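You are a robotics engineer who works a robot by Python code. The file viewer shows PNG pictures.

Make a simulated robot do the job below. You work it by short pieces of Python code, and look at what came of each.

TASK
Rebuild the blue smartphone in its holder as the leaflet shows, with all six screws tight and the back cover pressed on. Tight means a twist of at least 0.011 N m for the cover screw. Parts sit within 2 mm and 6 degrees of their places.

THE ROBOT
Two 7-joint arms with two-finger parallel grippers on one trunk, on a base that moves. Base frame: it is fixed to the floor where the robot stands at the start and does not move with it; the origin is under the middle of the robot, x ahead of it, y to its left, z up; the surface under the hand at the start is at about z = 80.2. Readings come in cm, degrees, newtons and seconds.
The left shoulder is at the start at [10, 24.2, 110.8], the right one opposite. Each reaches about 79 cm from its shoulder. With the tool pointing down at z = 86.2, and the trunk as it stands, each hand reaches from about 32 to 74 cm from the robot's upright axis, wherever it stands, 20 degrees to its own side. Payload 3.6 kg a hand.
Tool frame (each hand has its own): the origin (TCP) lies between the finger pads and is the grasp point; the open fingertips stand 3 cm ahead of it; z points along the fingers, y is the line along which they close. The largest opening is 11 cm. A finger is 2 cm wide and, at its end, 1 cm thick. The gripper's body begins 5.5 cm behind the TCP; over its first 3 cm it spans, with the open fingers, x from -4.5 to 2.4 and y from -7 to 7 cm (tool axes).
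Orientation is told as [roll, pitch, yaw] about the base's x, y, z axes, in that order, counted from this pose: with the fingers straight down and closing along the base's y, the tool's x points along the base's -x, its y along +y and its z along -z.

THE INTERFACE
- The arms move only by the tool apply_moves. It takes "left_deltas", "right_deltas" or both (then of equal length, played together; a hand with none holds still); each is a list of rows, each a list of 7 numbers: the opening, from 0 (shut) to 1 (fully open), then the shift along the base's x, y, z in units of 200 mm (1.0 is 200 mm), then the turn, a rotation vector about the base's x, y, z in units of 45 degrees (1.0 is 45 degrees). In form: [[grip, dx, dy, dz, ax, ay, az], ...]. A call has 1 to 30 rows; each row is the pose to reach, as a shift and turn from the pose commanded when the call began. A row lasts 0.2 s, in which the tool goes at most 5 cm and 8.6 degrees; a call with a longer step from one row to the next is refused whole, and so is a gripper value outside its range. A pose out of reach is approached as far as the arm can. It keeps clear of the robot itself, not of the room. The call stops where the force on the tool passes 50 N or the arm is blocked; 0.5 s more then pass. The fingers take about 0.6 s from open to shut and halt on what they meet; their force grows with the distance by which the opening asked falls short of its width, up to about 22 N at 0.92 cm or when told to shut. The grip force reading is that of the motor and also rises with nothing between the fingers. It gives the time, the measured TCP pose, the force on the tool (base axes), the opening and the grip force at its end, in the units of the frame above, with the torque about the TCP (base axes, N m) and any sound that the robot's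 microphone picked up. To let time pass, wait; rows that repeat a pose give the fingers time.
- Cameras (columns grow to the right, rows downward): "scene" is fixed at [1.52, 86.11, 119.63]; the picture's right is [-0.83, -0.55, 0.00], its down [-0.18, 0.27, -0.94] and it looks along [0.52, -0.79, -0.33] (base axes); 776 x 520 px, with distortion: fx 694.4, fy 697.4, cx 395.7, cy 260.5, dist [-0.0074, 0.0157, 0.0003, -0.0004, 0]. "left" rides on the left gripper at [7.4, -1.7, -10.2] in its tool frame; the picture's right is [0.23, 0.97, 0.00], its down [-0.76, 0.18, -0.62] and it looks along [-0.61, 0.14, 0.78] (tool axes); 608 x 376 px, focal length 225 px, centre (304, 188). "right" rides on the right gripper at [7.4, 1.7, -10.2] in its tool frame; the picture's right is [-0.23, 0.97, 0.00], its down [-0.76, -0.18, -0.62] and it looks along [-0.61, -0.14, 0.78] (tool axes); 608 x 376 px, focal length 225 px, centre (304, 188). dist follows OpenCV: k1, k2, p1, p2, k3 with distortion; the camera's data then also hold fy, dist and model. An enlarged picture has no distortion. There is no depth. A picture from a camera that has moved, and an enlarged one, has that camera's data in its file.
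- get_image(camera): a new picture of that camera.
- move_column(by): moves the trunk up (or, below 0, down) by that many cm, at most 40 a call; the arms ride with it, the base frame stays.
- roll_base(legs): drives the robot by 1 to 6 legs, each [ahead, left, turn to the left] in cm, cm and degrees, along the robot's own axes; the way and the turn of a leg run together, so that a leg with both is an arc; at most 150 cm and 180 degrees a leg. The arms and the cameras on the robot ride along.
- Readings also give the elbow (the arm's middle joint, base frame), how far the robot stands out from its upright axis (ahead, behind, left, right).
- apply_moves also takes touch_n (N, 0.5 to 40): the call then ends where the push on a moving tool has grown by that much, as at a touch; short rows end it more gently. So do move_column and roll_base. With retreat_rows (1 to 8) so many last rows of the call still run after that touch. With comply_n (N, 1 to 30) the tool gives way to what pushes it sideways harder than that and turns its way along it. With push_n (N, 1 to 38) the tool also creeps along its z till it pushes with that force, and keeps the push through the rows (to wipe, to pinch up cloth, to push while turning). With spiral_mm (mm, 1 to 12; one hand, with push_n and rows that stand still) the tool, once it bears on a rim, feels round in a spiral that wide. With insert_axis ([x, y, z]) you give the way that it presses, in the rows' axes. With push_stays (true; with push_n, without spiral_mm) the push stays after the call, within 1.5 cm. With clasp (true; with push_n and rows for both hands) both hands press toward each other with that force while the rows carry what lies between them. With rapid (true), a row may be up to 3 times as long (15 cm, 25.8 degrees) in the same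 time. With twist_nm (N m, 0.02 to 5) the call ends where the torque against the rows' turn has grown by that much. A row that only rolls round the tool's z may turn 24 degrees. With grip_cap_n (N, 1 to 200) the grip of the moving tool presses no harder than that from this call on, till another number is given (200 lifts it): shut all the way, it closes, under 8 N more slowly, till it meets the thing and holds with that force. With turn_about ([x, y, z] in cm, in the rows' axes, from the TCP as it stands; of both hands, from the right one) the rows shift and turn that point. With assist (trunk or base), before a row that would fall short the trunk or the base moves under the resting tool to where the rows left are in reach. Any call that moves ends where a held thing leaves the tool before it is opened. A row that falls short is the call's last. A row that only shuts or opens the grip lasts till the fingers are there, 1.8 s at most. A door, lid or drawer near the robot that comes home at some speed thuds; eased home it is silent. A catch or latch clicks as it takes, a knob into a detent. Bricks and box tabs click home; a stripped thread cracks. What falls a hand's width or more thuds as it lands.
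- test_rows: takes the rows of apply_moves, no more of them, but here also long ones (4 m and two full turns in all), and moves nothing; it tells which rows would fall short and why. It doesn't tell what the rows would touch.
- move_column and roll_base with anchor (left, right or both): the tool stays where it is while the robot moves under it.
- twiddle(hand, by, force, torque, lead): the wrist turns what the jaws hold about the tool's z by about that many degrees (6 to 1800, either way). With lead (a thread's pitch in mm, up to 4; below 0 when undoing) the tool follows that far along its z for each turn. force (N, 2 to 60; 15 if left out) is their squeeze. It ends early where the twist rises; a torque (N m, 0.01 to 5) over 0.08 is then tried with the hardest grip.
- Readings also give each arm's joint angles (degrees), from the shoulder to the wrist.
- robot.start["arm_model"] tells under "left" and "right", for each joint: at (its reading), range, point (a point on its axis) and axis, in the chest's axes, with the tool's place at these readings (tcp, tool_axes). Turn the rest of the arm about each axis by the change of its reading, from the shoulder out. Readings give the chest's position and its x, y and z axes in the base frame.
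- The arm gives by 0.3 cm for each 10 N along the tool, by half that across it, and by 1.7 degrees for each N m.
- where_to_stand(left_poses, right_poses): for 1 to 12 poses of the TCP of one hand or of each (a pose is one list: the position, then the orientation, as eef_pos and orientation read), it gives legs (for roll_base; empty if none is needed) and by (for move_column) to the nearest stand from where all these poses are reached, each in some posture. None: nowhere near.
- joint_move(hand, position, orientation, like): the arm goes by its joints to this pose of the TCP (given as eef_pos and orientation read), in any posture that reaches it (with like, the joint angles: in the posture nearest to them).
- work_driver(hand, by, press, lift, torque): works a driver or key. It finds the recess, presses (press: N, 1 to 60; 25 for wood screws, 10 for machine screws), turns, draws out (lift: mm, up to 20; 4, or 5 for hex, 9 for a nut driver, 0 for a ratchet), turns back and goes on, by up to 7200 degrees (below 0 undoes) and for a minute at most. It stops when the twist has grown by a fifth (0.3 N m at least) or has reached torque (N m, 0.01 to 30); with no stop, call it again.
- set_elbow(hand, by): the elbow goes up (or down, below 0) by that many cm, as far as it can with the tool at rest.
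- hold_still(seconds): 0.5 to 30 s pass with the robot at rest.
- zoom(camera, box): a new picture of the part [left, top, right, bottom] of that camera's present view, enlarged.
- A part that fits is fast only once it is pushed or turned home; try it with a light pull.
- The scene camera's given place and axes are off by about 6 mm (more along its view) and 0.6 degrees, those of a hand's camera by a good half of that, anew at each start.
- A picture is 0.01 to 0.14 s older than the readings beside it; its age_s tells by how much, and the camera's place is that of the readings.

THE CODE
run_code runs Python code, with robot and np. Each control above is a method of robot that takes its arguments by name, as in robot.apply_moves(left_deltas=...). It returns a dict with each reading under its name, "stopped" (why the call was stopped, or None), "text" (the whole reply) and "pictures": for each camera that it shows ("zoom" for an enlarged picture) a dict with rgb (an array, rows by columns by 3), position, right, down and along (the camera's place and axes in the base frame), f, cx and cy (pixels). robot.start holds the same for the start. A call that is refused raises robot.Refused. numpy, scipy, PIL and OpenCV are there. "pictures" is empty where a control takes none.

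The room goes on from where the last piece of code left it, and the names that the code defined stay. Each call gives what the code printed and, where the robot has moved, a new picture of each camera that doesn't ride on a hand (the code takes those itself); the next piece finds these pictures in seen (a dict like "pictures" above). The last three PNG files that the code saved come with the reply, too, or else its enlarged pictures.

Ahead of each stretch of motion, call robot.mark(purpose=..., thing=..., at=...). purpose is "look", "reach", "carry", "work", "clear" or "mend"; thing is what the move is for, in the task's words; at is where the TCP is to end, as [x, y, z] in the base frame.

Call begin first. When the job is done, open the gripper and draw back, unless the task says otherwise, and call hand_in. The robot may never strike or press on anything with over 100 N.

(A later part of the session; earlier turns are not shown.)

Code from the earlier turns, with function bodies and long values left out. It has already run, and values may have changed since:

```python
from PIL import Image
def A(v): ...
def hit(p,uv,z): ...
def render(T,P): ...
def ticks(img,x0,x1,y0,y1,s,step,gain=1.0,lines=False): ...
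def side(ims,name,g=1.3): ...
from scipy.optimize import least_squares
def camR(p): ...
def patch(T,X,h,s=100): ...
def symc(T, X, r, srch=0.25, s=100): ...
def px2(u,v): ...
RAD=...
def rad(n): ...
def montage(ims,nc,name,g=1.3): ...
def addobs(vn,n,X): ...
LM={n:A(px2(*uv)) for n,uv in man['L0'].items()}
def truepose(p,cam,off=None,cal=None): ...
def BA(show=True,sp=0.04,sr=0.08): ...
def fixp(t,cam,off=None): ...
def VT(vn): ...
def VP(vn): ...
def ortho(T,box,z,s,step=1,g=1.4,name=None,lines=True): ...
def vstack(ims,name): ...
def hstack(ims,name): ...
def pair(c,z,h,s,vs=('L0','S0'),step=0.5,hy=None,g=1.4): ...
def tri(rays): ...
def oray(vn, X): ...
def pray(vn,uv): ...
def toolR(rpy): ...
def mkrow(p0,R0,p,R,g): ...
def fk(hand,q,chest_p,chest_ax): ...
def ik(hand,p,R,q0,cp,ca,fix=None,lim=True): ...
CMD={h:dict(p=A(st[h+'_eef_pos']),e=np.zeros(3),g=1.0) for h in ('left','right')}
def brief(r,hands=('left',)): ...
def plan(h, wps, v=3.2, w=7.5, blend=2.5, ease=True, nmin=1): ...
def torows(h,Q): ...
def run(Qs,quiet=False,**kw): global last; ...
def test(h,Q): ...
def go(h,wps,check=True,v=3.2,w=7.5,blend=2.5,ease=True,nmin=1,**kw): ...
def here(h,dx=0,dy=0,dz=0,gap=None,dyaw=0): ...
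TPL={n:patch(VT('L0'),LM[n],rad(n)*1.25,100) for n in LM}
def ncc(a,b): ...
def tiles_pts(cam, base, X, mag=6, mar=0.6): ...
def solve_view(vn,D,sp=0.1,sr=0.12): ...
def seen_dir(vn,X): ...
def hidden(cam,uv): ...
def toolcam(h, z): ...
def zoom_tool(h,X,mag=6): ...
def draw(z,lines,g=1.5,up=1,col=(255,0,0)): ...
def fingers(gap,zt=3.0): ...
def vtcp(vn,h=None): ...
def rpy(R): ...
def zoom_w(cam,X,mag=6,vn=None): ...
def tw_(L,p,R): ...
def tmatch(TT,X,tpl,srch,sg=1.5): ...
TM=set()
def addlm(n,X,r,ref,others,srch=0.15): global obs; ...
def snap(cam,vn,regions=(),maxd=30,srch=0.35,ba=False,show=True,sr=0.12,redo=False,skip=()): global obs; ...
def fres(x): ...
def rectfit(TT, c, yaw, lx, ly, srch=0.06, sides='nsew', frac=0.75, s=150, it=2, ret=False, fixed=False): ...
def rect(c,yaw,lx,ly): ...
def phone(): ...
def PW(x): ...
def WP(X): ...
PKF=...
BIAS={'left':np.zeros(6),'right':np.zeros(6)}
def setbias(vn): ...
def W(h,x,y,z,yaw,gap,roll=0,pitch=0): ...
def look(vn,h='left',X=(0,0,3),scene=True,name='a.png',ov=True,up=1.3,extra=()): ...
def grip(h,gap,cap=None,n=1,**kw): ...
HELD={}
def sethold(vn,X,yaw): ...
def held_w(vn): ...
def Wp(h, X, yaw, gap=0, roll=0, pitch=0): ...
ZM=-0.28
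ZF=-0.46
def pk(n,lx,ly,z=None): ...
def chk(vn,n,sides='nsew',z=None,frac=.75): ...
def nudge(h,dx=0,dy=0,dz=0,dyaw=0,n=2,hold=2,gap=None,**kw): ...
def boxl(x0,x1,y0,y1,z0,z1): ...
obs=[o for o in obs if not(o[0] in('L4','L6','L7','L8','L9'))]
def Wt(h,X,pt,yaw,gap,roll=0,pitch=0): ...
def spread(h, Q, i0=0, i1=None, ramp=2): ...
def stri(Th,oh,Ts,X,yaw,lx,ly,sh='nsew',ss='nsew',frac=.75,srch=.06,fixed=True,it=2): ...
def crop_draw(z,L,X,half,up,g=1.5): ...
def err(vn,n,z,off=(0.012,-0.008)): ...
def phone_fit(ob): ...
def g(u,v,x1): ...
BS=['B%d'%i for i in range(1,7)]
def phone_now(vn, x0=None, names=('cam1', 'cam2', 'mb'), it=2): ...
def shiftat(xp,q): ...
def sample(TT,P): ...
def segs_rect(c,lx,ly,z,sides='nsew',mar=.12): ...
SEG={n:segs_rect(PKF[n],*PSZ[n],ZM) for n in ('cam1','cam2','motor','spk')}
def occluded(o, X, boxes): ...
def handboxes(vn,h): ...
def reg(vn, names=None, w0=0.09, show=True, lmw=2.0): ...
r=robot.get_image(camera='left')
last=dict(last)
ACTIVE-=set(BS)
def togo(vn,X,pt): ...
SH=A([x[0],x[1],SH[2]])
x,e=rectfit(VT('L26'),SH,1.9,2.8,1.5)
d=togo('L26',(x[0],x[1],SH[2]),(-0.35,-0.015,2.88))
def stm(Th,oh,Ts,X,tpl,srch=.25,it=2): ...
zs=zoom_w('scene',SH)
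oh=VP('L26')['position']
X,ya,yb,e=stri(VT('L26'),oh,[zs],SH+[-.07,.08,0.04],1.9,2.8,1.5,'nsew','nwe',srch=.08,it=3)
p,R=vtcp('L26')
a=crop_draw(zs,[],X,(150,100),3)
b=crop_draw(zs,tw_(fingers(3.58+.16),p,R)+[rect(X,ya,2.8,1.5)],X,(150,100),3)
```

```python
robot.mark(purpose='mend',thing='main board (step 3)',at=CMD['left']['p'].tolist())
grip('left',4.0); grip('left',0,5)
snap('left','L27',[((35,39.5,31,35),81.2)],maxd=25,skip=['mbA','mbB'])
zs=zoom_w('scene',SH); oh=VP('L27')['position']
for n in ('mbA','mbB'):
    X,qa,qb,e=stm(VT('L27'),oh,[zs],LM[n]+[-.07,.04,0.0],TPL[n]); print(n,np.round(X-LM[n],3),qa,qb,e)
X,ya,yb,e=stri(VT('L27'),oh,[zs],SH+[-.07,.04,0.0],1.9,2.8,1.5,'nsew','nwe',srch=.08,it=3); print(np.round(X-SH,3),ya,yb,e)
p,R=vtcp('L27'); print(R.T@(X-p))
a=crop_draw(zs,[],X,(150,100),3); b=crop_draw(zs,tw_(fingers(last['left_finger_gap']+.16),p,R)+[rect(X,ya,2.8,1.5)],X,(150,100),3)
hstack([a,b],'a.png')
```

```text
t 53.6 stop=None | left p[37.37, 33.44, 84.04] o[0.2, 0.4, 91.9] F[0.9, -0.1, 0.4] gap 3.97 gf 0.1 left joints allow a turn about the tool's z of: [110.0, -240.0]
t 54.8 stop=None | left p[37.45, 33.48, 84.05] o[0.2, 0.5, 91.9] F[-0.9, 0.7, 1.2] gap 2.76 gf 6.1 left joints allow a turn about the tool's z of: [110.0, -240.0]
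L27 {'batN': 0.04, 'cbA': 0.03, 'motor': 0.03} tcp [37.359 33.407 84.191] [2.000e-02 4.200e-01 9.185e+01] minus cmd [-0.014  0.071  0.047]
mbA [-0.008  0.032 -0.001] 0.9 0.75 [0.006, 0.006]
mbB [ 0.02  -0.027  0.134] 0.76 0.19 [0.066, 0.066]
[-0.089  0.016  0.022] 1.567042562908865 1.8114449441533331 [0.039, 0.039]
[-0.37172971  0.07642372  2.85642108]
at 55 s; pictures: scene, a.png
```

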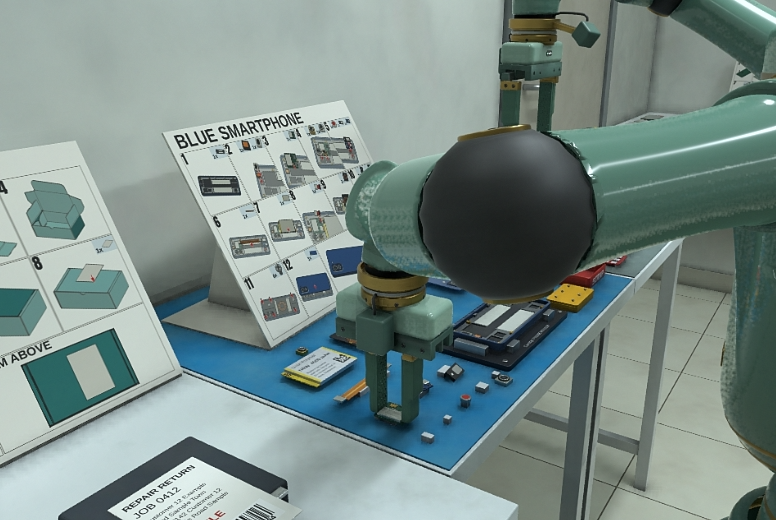

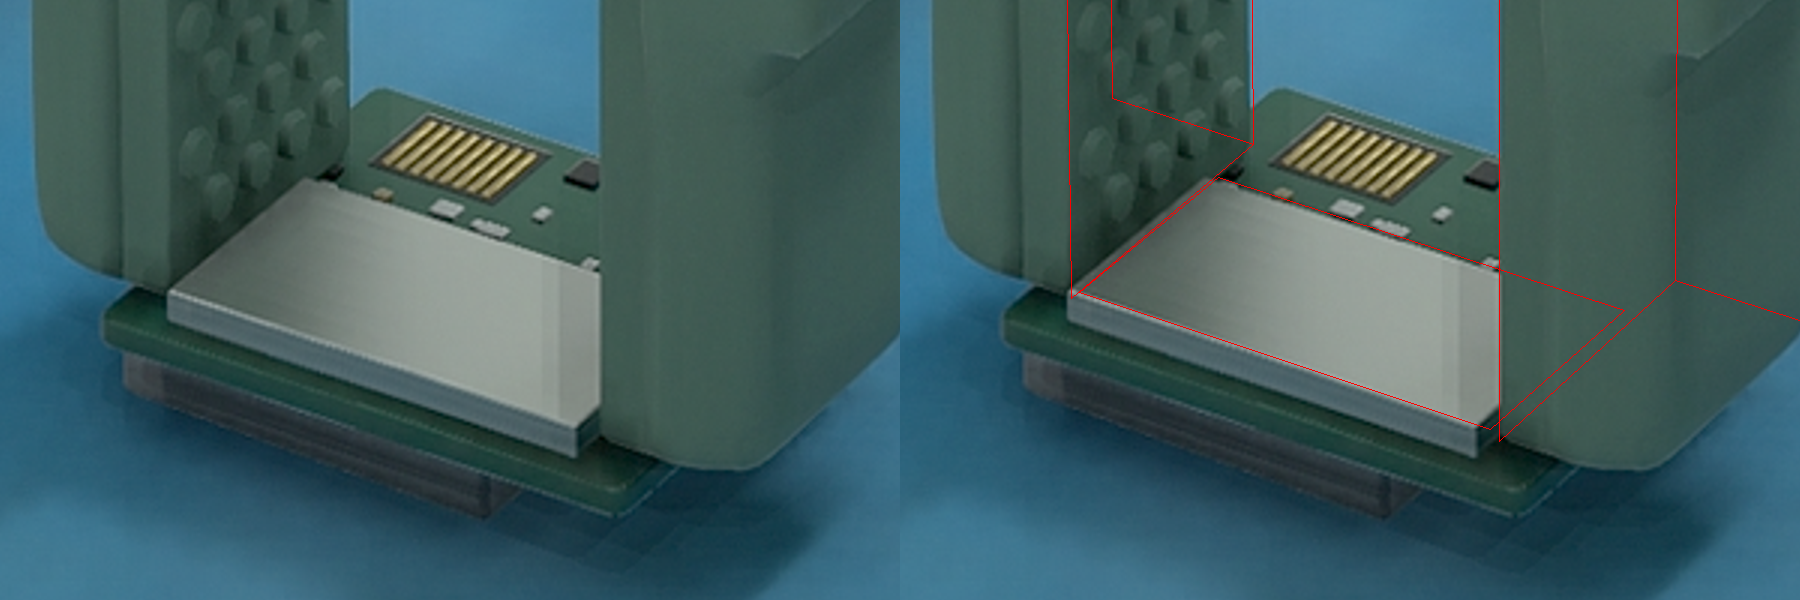

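```python
def rot2(a): a=np.radians(a); return A([[np.cos(a),-np.sin(a)],[np.sin(a),np.cos(a)]])
def moved(TT,names,guess,srch=.15):
    a=A([LM[n][:2] for n in names]); b=A([tmatch(TT,LM[n]+guess,TPL[n],srch)[0][:2] for n in names])
    da=np.degrees(np.arctan2(*(b[1]-b[0])[::-1])-np.arctan2(*(a[1]-a[0])[::-1])); da=(da+180)%360-180
    return (lambda X: np.r_[b.mean(0)+rot2(da)@(A(X)[:2]-a.mean(0)),X[2]]),da
f,da=moved(VT('L27'),['mbA','mbB'],A([0,.03,0])); MBC=f([37.365,33.09,LM['mbA'][2]]); print(MBC,da)
x,e=rectfit(VT('L25'),(37.365,33.1,LM['mbA'][2]),1.94,3.6,3.1,sides='nse'); f2,da2=moved(VT('L25'),['mbA','mbB'],A([0,.0,0])); print(x,f2([37.365,33.09,0]),da2)
sethold('L27',MBC,1.94+da); HELD['left']['box']=(A([-1.65,-1.9,-.3]),A([1.65,1.9,.2]))
MBL={n:rot2(-1.94)@(LM[n][:2]-[37.365,33.09]) for n in ('mbA','mbB')}; ACTIVE-={'mbA','mbB'}
BIAS['left']=A([0.13,-0.03,-0.05,0.05,0.0,0.1])
tgt=PW((*PKF['mb'],ZF+0.13))
end=Wp('left',tgt+[0,0,0.85],phone()[2])
robot.mark(purpose='carry',thing='main board (step 3)',at=(end[:3]-[0,0,.85]).tolist())
go('left',[here('left',dz=3.6),np.r_[end[:3]+[0,0,2],end[3:]],end],blend=1.8)
PHB=((33.5,41.7,8,15.4),82.2)
snap('left','L28',[PHB],maxd=25); reg('L28'); d=err('L28','mb',-0.1,off=(0,0))
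X,yw=held_w('L28'); look('L28',X=(0,0,3.0),extra=[pk('mb',3.65,3.15),rect(X,yw,3.6,3.1)])
```

```text
[37.35751847 33.12257489 81.10041501] -0.036118815716207564
[37.38921273 33.09984114  1.96687796  3.58435872  3.1       ] [37.36292184 33.09051032  0.        ] 0.13708055496059046
held [0.262 0.01  3.093] -89.95
t 57.3 stop=None | left p[38.64, 12.19, 86.02] o[0.1, 0.2, 90.0] F[-0.4, -0.1, -0.4] gap 2.76 gf 6.4 left joints allow a turn about the tool's z of: [140.0, -240.0]
L28 {'P1': 0.02, 'P2': 0.04, 'P3': 0.01, 'P4': 0.03, 'coil': 0.06} tcp [38.603 12.129 86.098] [-0.000e+00  3.000e-02  8.983e+01] minus cmd [0.004 0.023 0.129]
L28 edges 43 med mm 0.006 tcp [38.597 12.137 86.109] [1.000e-02 3.000e-02 8.979e+01] minus cmd [-0.002  0.031  0.14 ]
to go [-0.128  0.001 -0.71 ] yaw -0.06
at 57 s; pictures: scene, a.png
```

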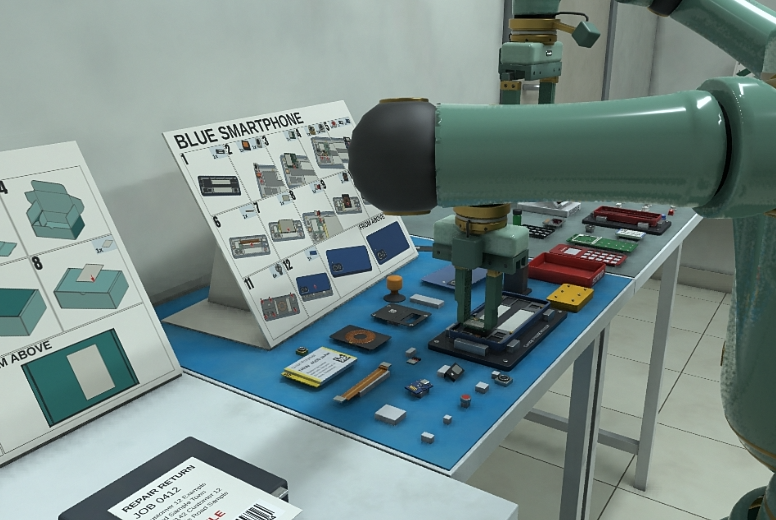

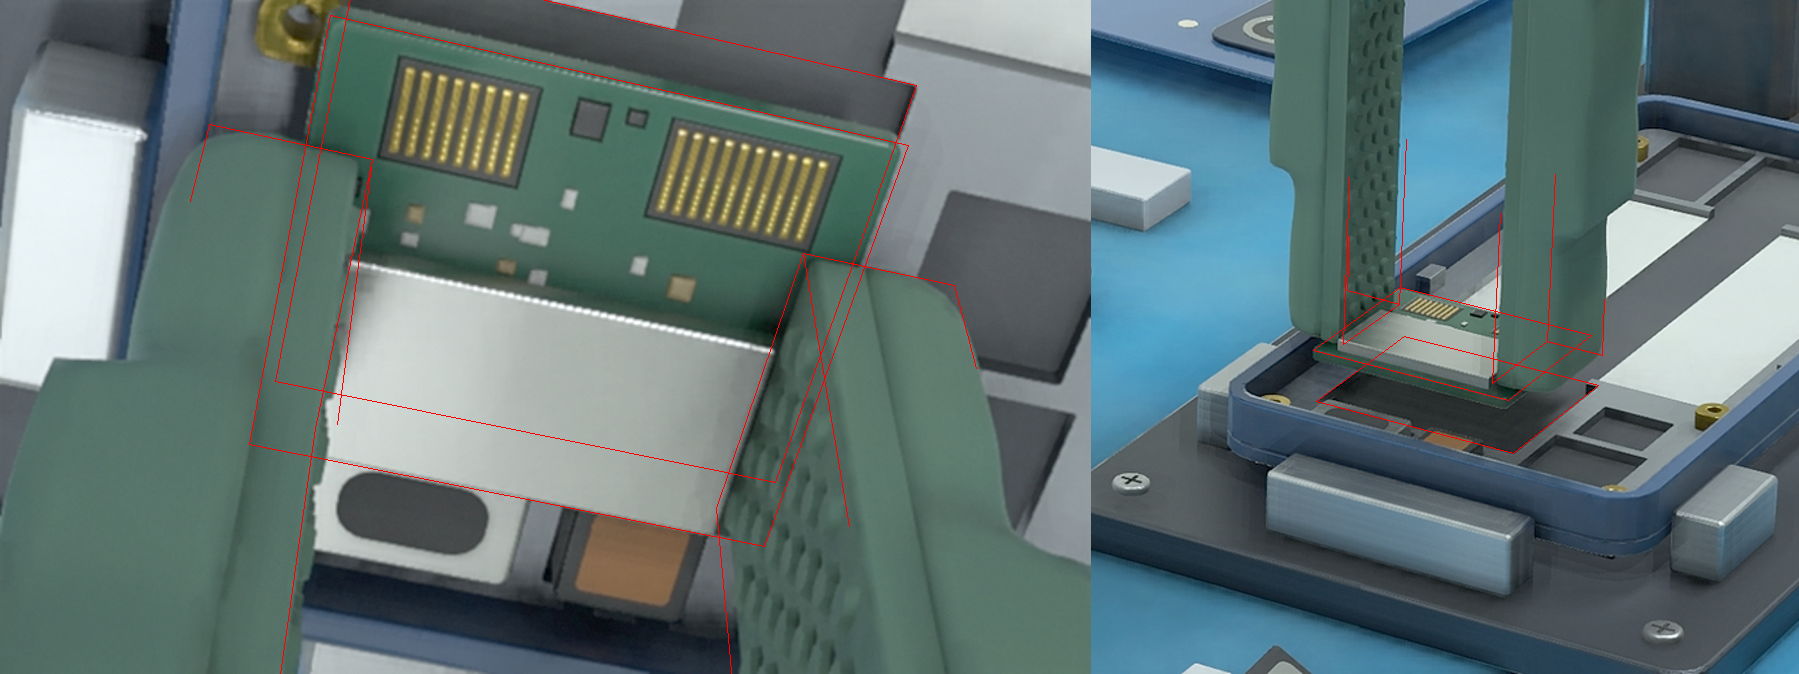

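```python
def mbpt(vn,n): X,yw=held_w(vn); return X+np.r_[rot2(yw)@MBL[n],0]
zs=zoom_w('scene',X); G=mbpt('L28','mbA'); Y,qa,qb,e=stm(VT('L28'),VP('L28')['position'],[zs],G,TPL['mbA'],.15); print(np.round(Y-G,3),qa,qb,e)
x,e=rectfit([zs],PW((*PKF['cam2'],ZM)),phone()[2],1.25,1.25); print('scene bias',WP((x[0],x[1],0))[:2]-PKF['cam2'])
nudge('left',-0.1,0,-0.40,n=2,hold=3)
snap('left','L29',[PHB],maxd=25); reg('L29'); d=err('L29','mb',-0.1,off=(0,0))
```

```text
[0.001 0.001 0.001] 0.79 0.71 [0.011, 0.011]
scene bias [-0.00679904  0.02896074]
t 58.4 stop=None | left p[38.57, 12.12, 85.55] o[0.1, 0.3, 90.0] F[-0.8, -0.2, -0.7] gap 2.76 gf 6.6 left joints allow a turn about the tool's z of: [140.0, -230.0]
L29 {'HS1': 0.02, 'P1': 0.02, 'P2': 0.02, 'P3': 0.02, 'P4': 0.01, 'coil': 0.03} tcp [38.437 12.166 85.622] [1.000e-02 1.100e-01 8.983e+01] minus cmd [-0.061  0.06   0.053]
L29 edges 37 med mm 0.005 tcp [38.43  12.181 85.632] [1.000e-02 1.500e-01 8.977e+01] minus cmd [-0.068  0.075  0.063]
to go [ 0.039 -0.037 -0.234] yaw -0.04
at 58 s; pictures: scene, 603_zoom.png, 604_zoom.png, 605_zoom.png
```

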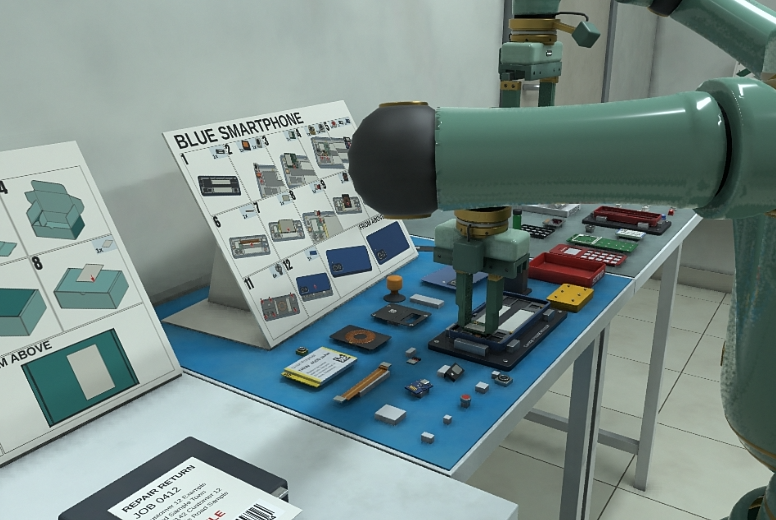

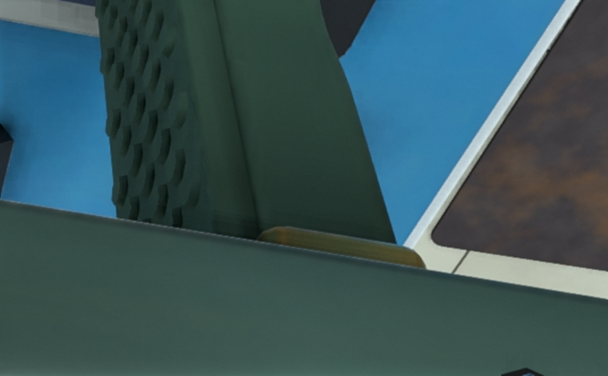

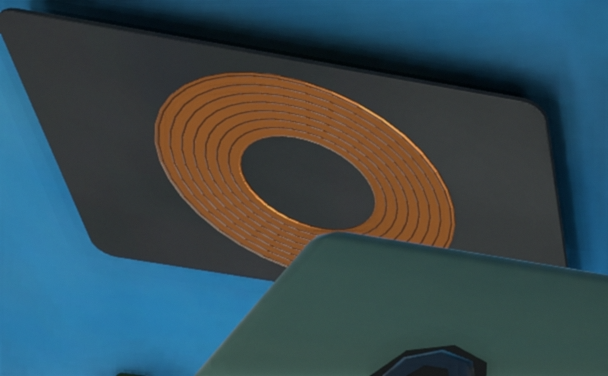

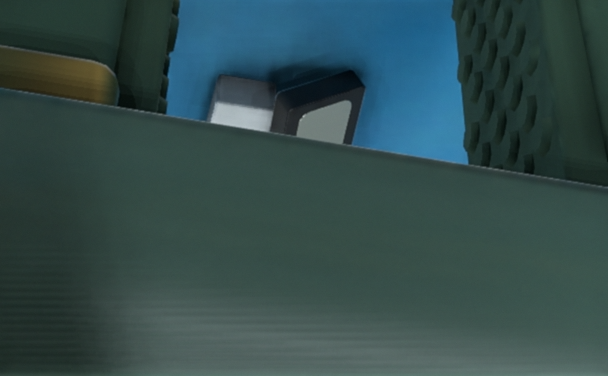

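```python
def tiny(): Image.new('RGB',(8,8)).save('n.png')
nudge('left',0.028,-0.037,-0.22,n=2,hold=2); print(last['left_mean force'])
snap('left','L30',[PHB],maxd=25); reg('L30'); d=err('L30','mb',-0.33,off=(0,0))
X,yw=held_w('L30'); look('L30',X=(0.5,0,3.0),extra=[pk('mb',3.65,3.15),rect(X,yw,3.6,3.1)],ov=False)
```

```text
t 59.3 stop=None | left p[38.55, 12.14, 85.39] o[0.1, 0.3, 90.0] F[-0.8, -0.1, -0.6] gap 2.76 gf 6.1 left joints allow a turn about the tool's z of: [140.0, -230.0]
[0.02, -0.1, -0.34]
L30 {'HS1': 0.05, 'P1': 0.05, 'P2': 0.03, 'P3': 0.01, 'P4': 0.01, 'coil': 0.01} tcp [38.471 12.142 85.388] [-4.00e-02  1.30e-01  8.98e+01] minus cmd [-0.055  0.073  0.039]
L30 edges 20 med mm 0.009 tcp [38.463 12.154 85.404] [-3.000e-02  1.700e-01  8.975e+01] minus cmd [-0.063  0.085  0.054]
to go [ 0.004 -0.009 -0.235] yaw -0.02
at 59 s; pictures: scene, a.png
```

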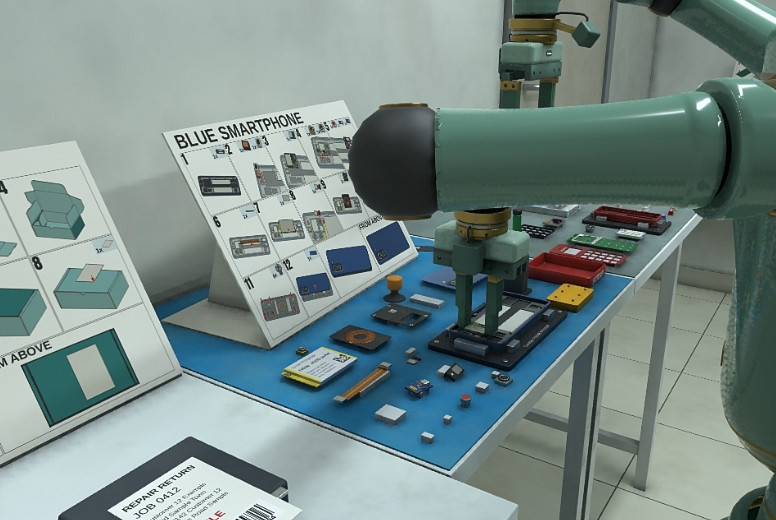

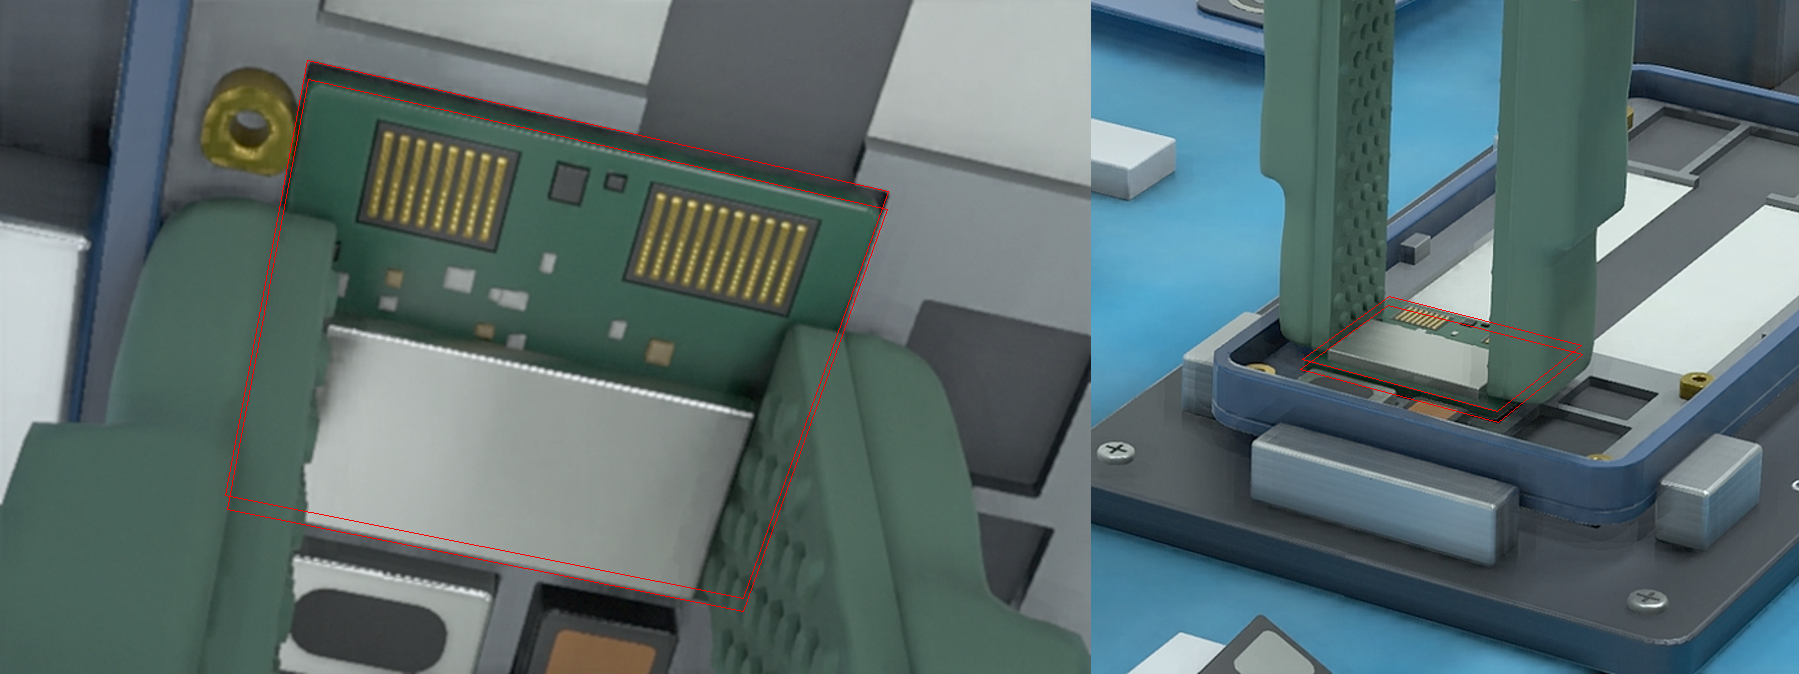

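```python
nudge('left',0.0,-0.008,-0.25,n=3,hold=2); print(last['left_mean force'])
snap('left','L31',[PHB],maxd=25); reg('L31'); d=err('L31','mb',-0.33,off=(0,0))
def mbcheck(vn):
    for n in MBL:
        G=PW((*(A(PKF['mb'])+MBL[n]),-0.33)); Y,q=tmatch(VT(vn),G,TPL[n],.15); print(n,np.round(Y-G,3),round(q,2))
mbcheck('L31')
X,yw=held_w('L31'); look('L31',X=(0.5,0,3.0),extra=[pk('mb',3.65,3.15)],ov=False)
```

```text
t 60.4 stop=None | left p[38.5, 12.16, 85.11] o[0.0, 0.3, 90.0] F[0.5, -0.3, 0.6] gap 2.76 gf 6.1 left joints allow a turn about the tool's z of: [140.0, -230.0]
[1.18, 0.48, 1.32]
L31 {'P1': 0.01, 'P2': 0.03, 'P3': 0.02, 'P4': 0.0, 'coil': 0.02} tcp [38.406 12.136 85.162] [-8.000e-02  1.000e-01  8.983e+01] minus cmd [-0.121  0.075  0.063]
L31 edges 17 med mm 0.005 tcp [38.399 12.143 85.177] [-6.000e-02  1.100e-01  8.979e+01] minus cmd [-0.127  0.082  0.078]
to go [ 0.065 -0.001 -0.009] yaw -0.06
mbA [-0.059  0.028  0.   ] 0.85
mbB [-0.064  0.017  0.   ] 0.79
at 60 s; pictures: scene, a.png
```

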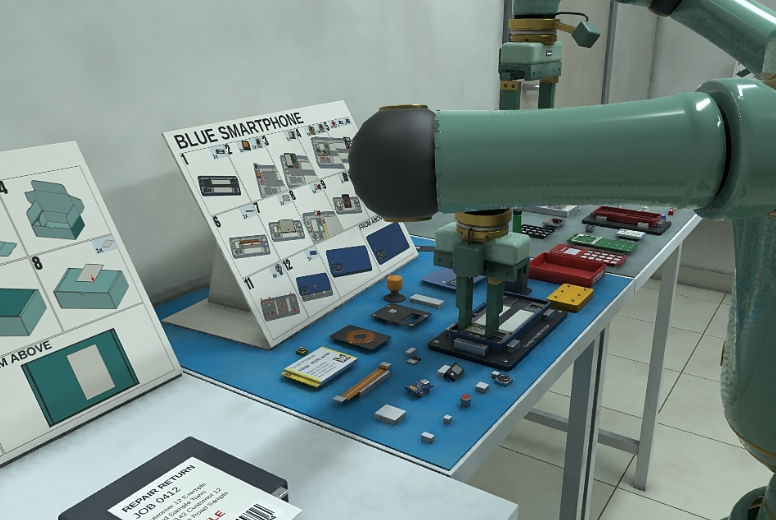

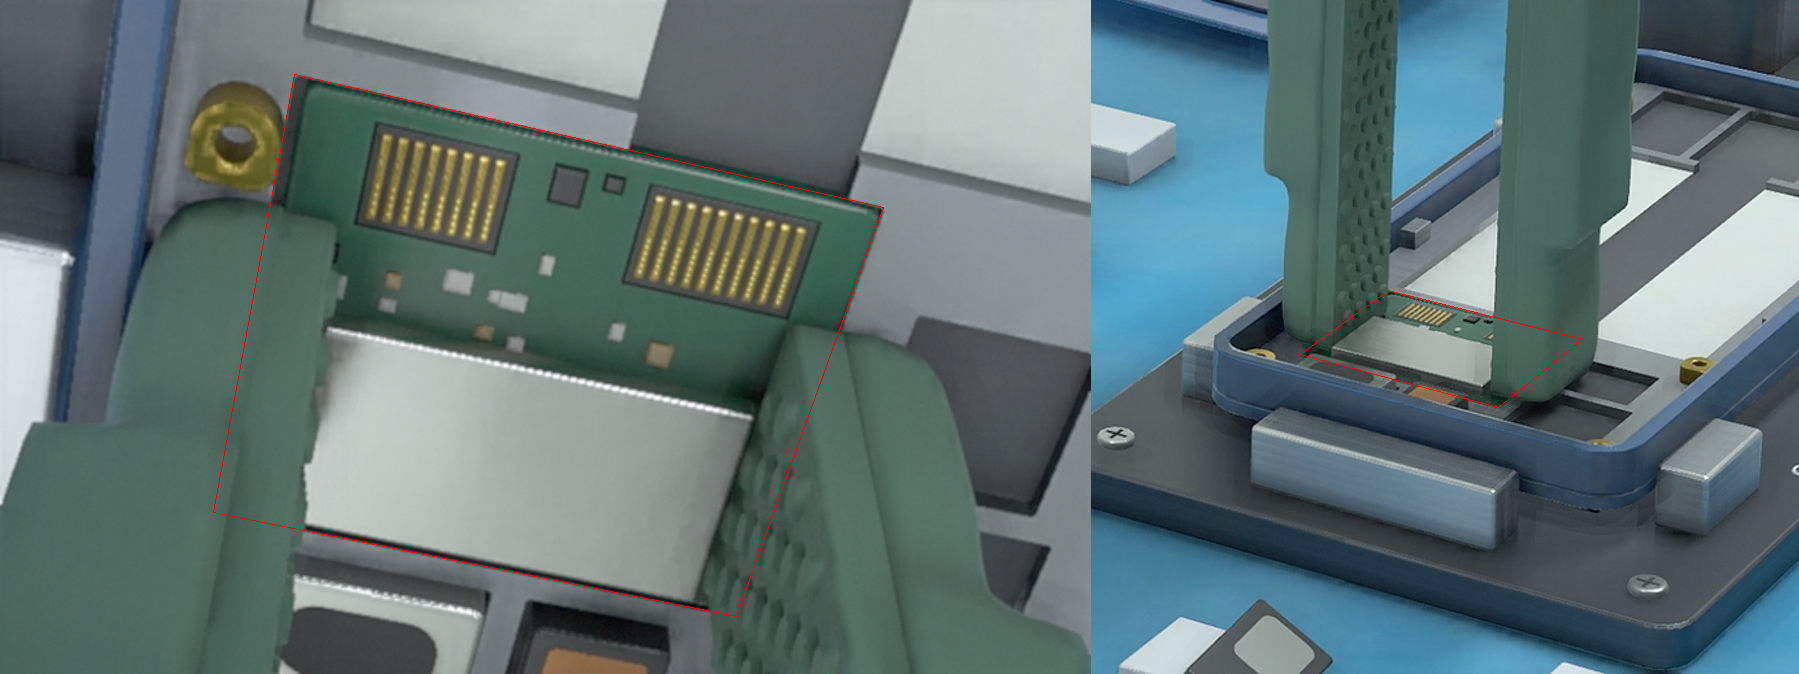

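```python
def circfit(TT,c,r,srch=.06,s=150,arc=(0,360),pol=0,ret=False):
    c=A(c).copy(); r0=r
    for w in (srch,.03):
        th=np.radians(np.arange(arc[0],arc[1],6.)); tt=np.arange(-w,w+1e-6,.004)
        U=np.stack([np.cos(th[:,None]+np.radians([-2,0,2])),np.sin(th[:,None]+np.radians([-2,0,2])),0*th[:,None]+[0,0,0]],-1)
        G=c+U[:,:,None,:]*(r+tt)[None,None,:,None]; V,ok=sample(TT,G); V=np.sqrt(V.mean(1)+5); dV=np.gradient(V,axis=1)
        g=np.linalg.norm(dV,axis=2) if pol==0 else pol*dV.mean(2); P=[]
        for i in range(len(th)):
            j=g[i].argmax()
            if 0<j<len(tt)-1 and ok[i].all():
                lo,hi=max(j-5,0),min(j+6,len(tt)); ww=np.maximum(g[i,lo:hi]-.7*g[i,j],1e-9); P.append(c[:2]+U[i,1,:2]*(r+(ww*tt[lo:hi]).sum()/ww.sum()))
        P=A(P); so=least_squares(lambda x:np.r_[np.linalg.norm(P-x[:2],axis=1)-x[2],(x[2]-r0)*(.02 if arc[1]-arc[0]>250 else 20)],[c[0],c[1],r],loss='cauchy',f_scale=.006); c[:2]=so.x[:2]; r=so.x[2]
    return c,r,float(np.median(np.abs(so.fun))),len(P)
for n,z,l,yw,g0 in (('cam1',80.74,1.6,-5,(31.27,19.55)),('cam2',80.74,1.2,0,(55.67,26.75))):
    X,ya,yb,e=stri(VT('L1'),VP('L1')['position'],VT('S0'),(*g0,z),yw,l,l,'nsew','sw',srch=.08,it=3); print(n,X,ya,yb,e,LM[n])
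    ims=[rectfit(VT(v),X,ya,l,l,ret=True,fixed=True)[2] for v in ('L1','S0')]
    ims+=[np.asarray(Image.fromarray((255*(patch(VT(v),LM[n],1.2,150)/255.)**.7).astype(np.uint8)).resize((400,400))) for v in ('L1','S0')]
    hstack(ims,n+'.png'); globals()[n.upper()]=(X,ya)
print(hit(VP('S0'),(0,0),0)*0, LM['Q1'][2],LM['rCam'] if 'rCam' in LM else '')
```

```text
cam1 [31.23188343 19.61336441 80.74046518] -5.381947361967022 -5.731029488157113 [0.028, 0.028] [31.24862953 19.58766926 80.94054727]
cam2 [55.62482834 26.76992537 80.76471474] 0.6956820027005789 -3.3616145786384557 [0.016, 0.016] [55.69017816 26.76621887 80.91784938]
[-0.  0. -0.] 80.29535270173164
at 60 s; pictures: cam1.png, cam2.png
```

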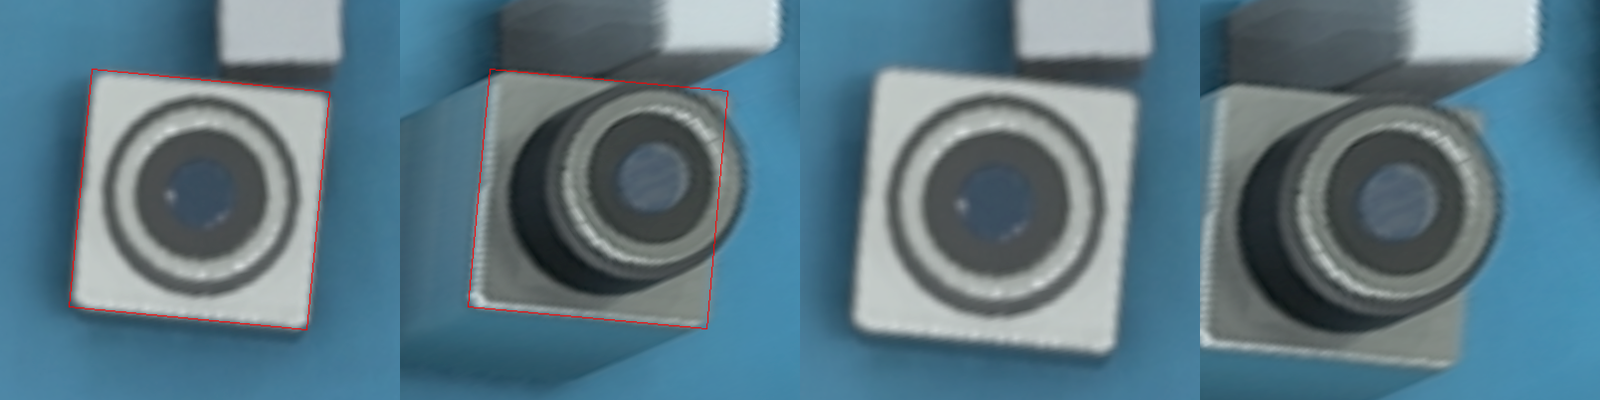

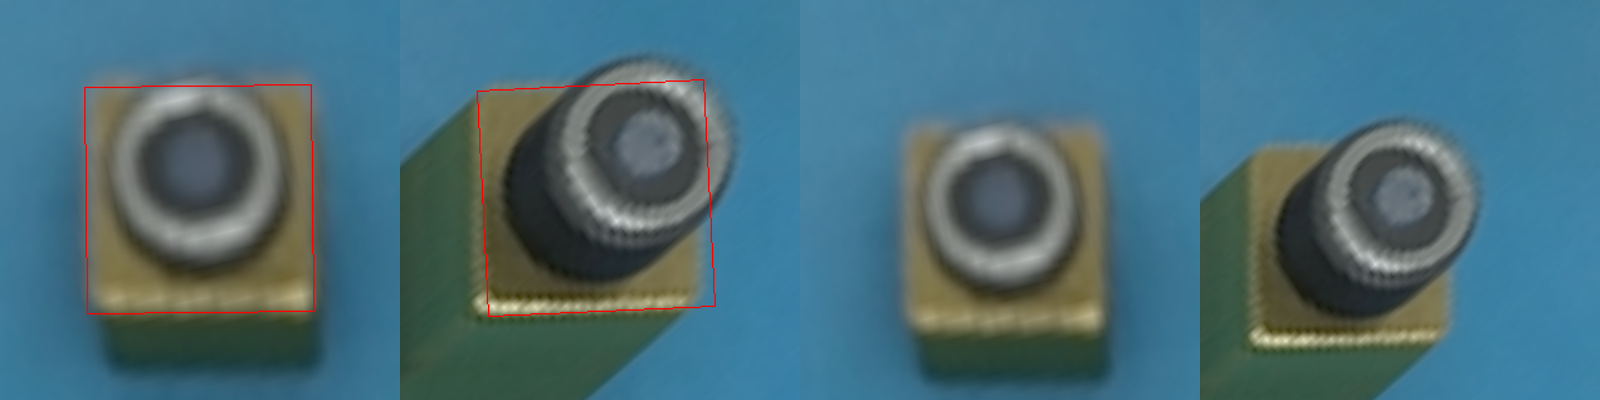

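```python
robot.mark(purpose='clear',thing='main board (step 3)',at=(CMD['left']['p']+[-.4,0,3]).tolist())
nudge('left',0.0,0,0.02,gap=3.1,n=1,hold=0); del HELD['left']; del SEG['mb']
snap('left','L32',[PHB],maxd=25); reg('L32'); mbcheck('L32'); p,R=vtcp('L32'); print(WP(p))
look('L32',X=(0.5,0,3.0),extra=[pk('mb',3.65,3.15)],ov=False)
```

```text
t 61.2 stop=None | left p[38.51, 12.13, 85.14] o[0.1, 0.3, 90.0] F[-0.3, -1.2, 0.1] gap 3.06 gf 0.1 left joints allow a turn about the tool's z of: [140.0, -230.0]
L32 {'P1': 0.03, 'P2': 0.02, 'P3': 0.0, 'P4': 0.01, 'coil': 0.05} tcp [38.417 12.104 85.196] [-2.000e-02  9.000e-02  8.983e+01] minus cmd [-0.109  0.043  0.077]
L32 edges 15 med mm 0.004 tcp [38.416 12.117 85.204] [-0.    0.1  89.78] minus cmd [-0.11   0.056  0.085]
mbA [-0.055  0.027  0.   ] 0.85
mbB [-0.059  0.01   0.   ] 0.81
[0.95786135 3.5478182  2.79830149]
at 61 s; pictures: scene, a.png
```

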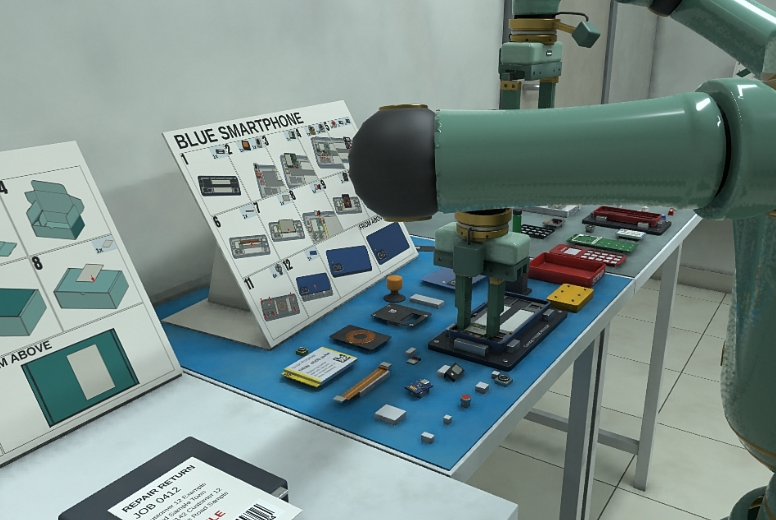

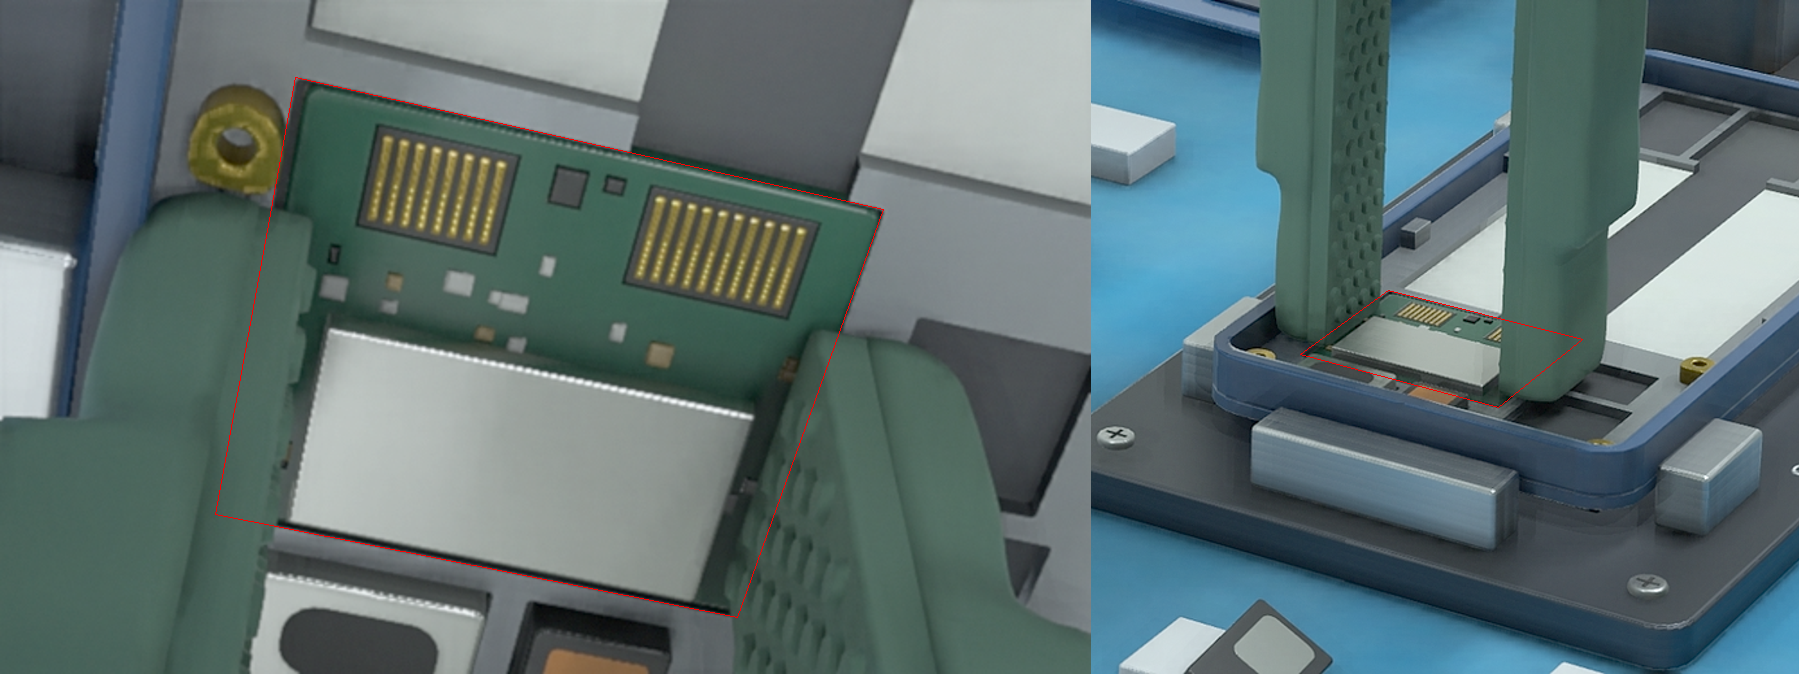

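```python
def newlm(n,X,r,vn):
    RAD[n]=r/1.25; LM[n]=A(X); TPL[n]=patch(VT(vn),LM[n],r,100); TM.add(n); ACTIVE.add(n)
newlm('mbA',PW((*(A(PKF['mb'])+MBL['mbA']+[-.055,.027]),-0.33)),.5,'L32'); newlm('mbB',PW((*(A(PKF['mb'])+MBL['mbB']+[-.059,.01]),-0.33)),.6,'L32')
obs=[o for o in obs if o[1] not in('mbA','mbB')]
def leave(h,pre,wps,**kw):
    # first rows given as offsets, then a smooth path
    Q0=A([here(h,*d) for d in pre]); keep={k:(v.copy() if hasattr(v,'copy') else v) for k,v in CMD[h].items()}
    CMD[h].update(p=Q0[-1,:3].copy()); Q1=plan(h,wps,**kw); CMD[h].update(keep); return np.concatenate([Q0,Q1])
def hold(Q,n=2): return np.concatenate([Q,np.repeat(Q[-1:],n,0)])
def doit(h,Q,**kw):
    t=test(h,Q)
    if 'every row is in reach' not in t: print('NOT RUN:',t); raise RuntimeError('reach')
    return run({h:Q},**kw)
C1,c1y=CAM1[0]+[0.01,-0.015,0],-5.5
BIAS['left']=A([0.05,-0.03,-0.05,0.0,0.0,0.1])
end=Wt('left',C1+[0,0,0.65],(-0.35,0,2.89),c1y,2.2)
robot.mark(purpose='reach',thing='silver camera (step 4)',at=(end[:3]-[0,0,.65]).tolist())
Q=leave('left',[(-0.06,0,0.08),(-0.09,0,0.25),(-0.3,0,0.65)],[here('left',-0.6,0,3.0),np.r_[end[:3]+[0,0,3],end[3:]],end],blend=1.8)
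doit('left',hold(Q,1),grip_cap_n=200)
snap('left','L33',[((30,33,18,21),80.8),PHB],maxd=25); reg('L33',lmw=1)
x,e=rectfit(VT('L33'),C1,c1y,1.6,1.6); print(x,e,C1); C1=A([x[0],x[1],C1[2]]); c1y=x[2]
d=togo('L33',C1,(-0.35,-0.01,2.89))
look('L33',X=(-.3,0,3.3),extra=[rect(C1,c1y,1.6,1.6)])
z=zoom_w('scene',PW((0,4,0))); draw(z,[pk('cam2',1.25,1.25)],up=1).save('c.png')
```

```text
t 65.6 stop=None | left p[30.78, 19.77, 84.26] o[-0.1, 0.1, -5.4] F[0.2, 0.0, -0.4] gap 2.2 gf 0.0 left joints allow a turn about the tool's z of: [60.0, -330.0]
L33 {'HS2': 0.04, 'cam1': 0.11, 'motor': 0.05} tcp [30.811 19.788 84.358] [-0.41  0.27 -5.36] minus cmd [-0.133  0.187  0.128]
L33 edges 51 med mm 0.017 tcp [30.807 19.783 84.365] [-0.38  0.25 -5.36] minus cmd [-0.136  0.181  0.134]
[31.23558434 19.58333872 -5.71595171  1.60387211  1.64507501] 0.001516532877627652 [31.24188343 19.59836441 80.74046518]
in tool [-0.461 -0.135  3.623] to go [ 0.095 -0.139 -0.733]
at 66 s; pictures: scene, a.png, c.png
```

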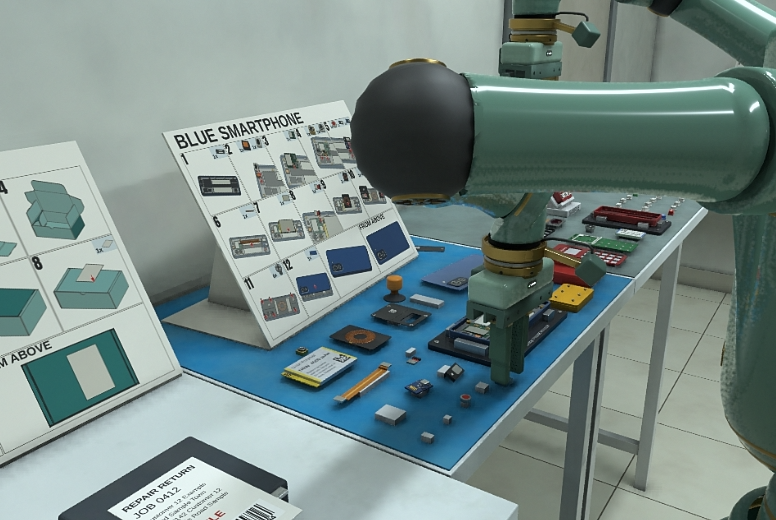

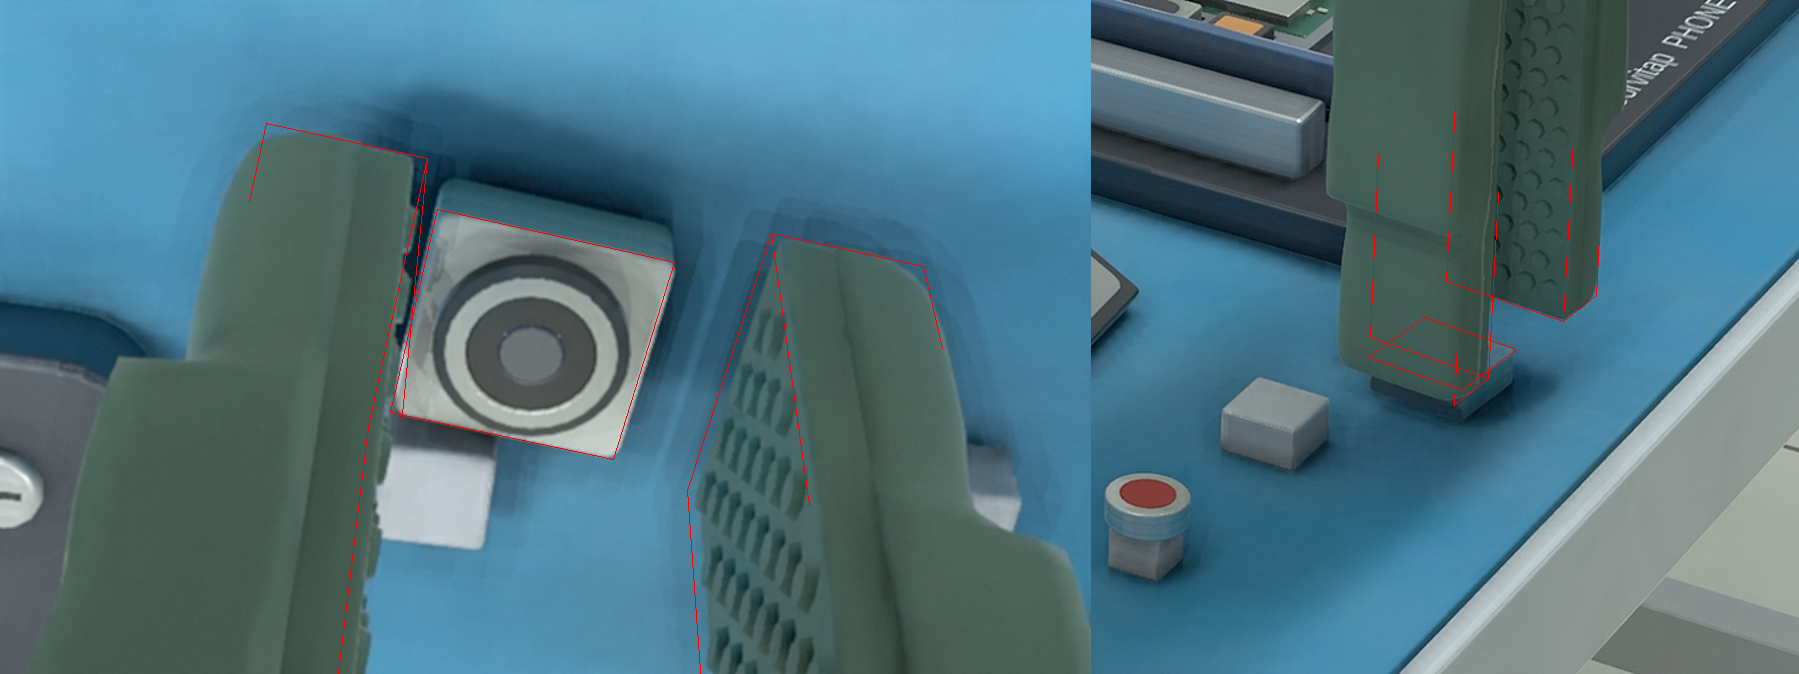

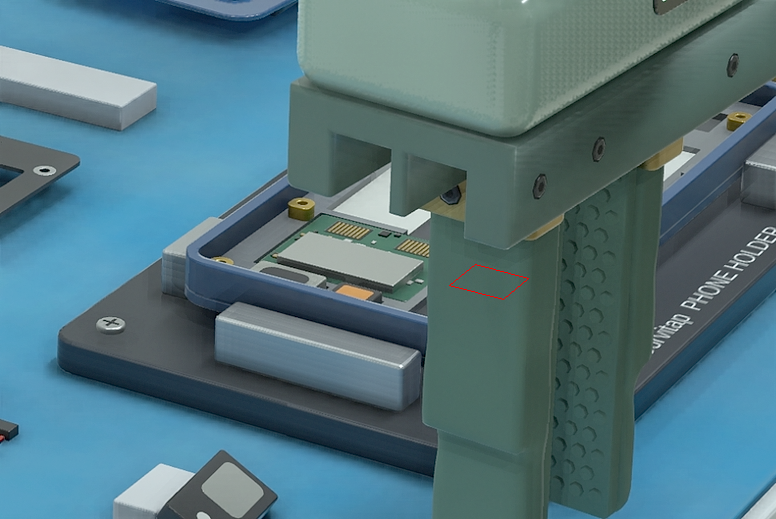

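```python
def step(h,d,de=(0,0,0),n=2,hd=2,gap=None,**kw):
    a=here(h); b=here(h,*d,gap); b[3:6]+=de
    return run({h:A([a+(b-a)*(i+1)/n for i in range(n)]+[b]*hd)},**kw)
C1[1]+=0.018
step('left',d+[-0.02,0.04,0.0],(0.25,-0.15,-0.3),n=3,hd=3)
snap('left','L34',[((30,33,18,21),80.8),PHB],maxd=25); reg('L34',lmw=1)
x,e=rectfit(VT('L34'),C1,c1y,1.6,1.6,sides='nsw'); print(x,e,C1)
d=togo('L34',(x[0],x[1],C1[2]),(-0.35,-0.01,2.89))
look('L34',X=(-.3,0,3.0),extra=[rect(C1,c1y,1.6,1.6)])
```

```text
t 66.9 stop=None | left p[31.01, 19.8, 83.56] o[0.1, -0.2, -5.9] F[-0.5, -0.4, 0.0] gap 2.2 gf 0.1 left joints allow a turn about the tool's z of: [60.0, -330.0]
L34 {'HS2': 0.07, 'cam1': 0.13, 'motor': 0.09} tcp [30.933 19.709 83.615] [-0.07 -0.25 -5.86] minus cmd [-0.085  0.206  0.118]
L34 edges 31 med mm 0.023 tcp [30.932 19.707 83.622] [-0.07 -0.26 -5.84] minus cmd [-0.086  0.204  0.124]
[31.23960209 19.60414147 -5.6734868   1.60923477  1.6       ] 0.00132853445713349 [31.23558434 19.60133872 80.74046518]
in tool [-0.303 -0.067  2.883] to go [-0.053 -0.052  0.007]
at 67 s; pictures: scene, a.png
```

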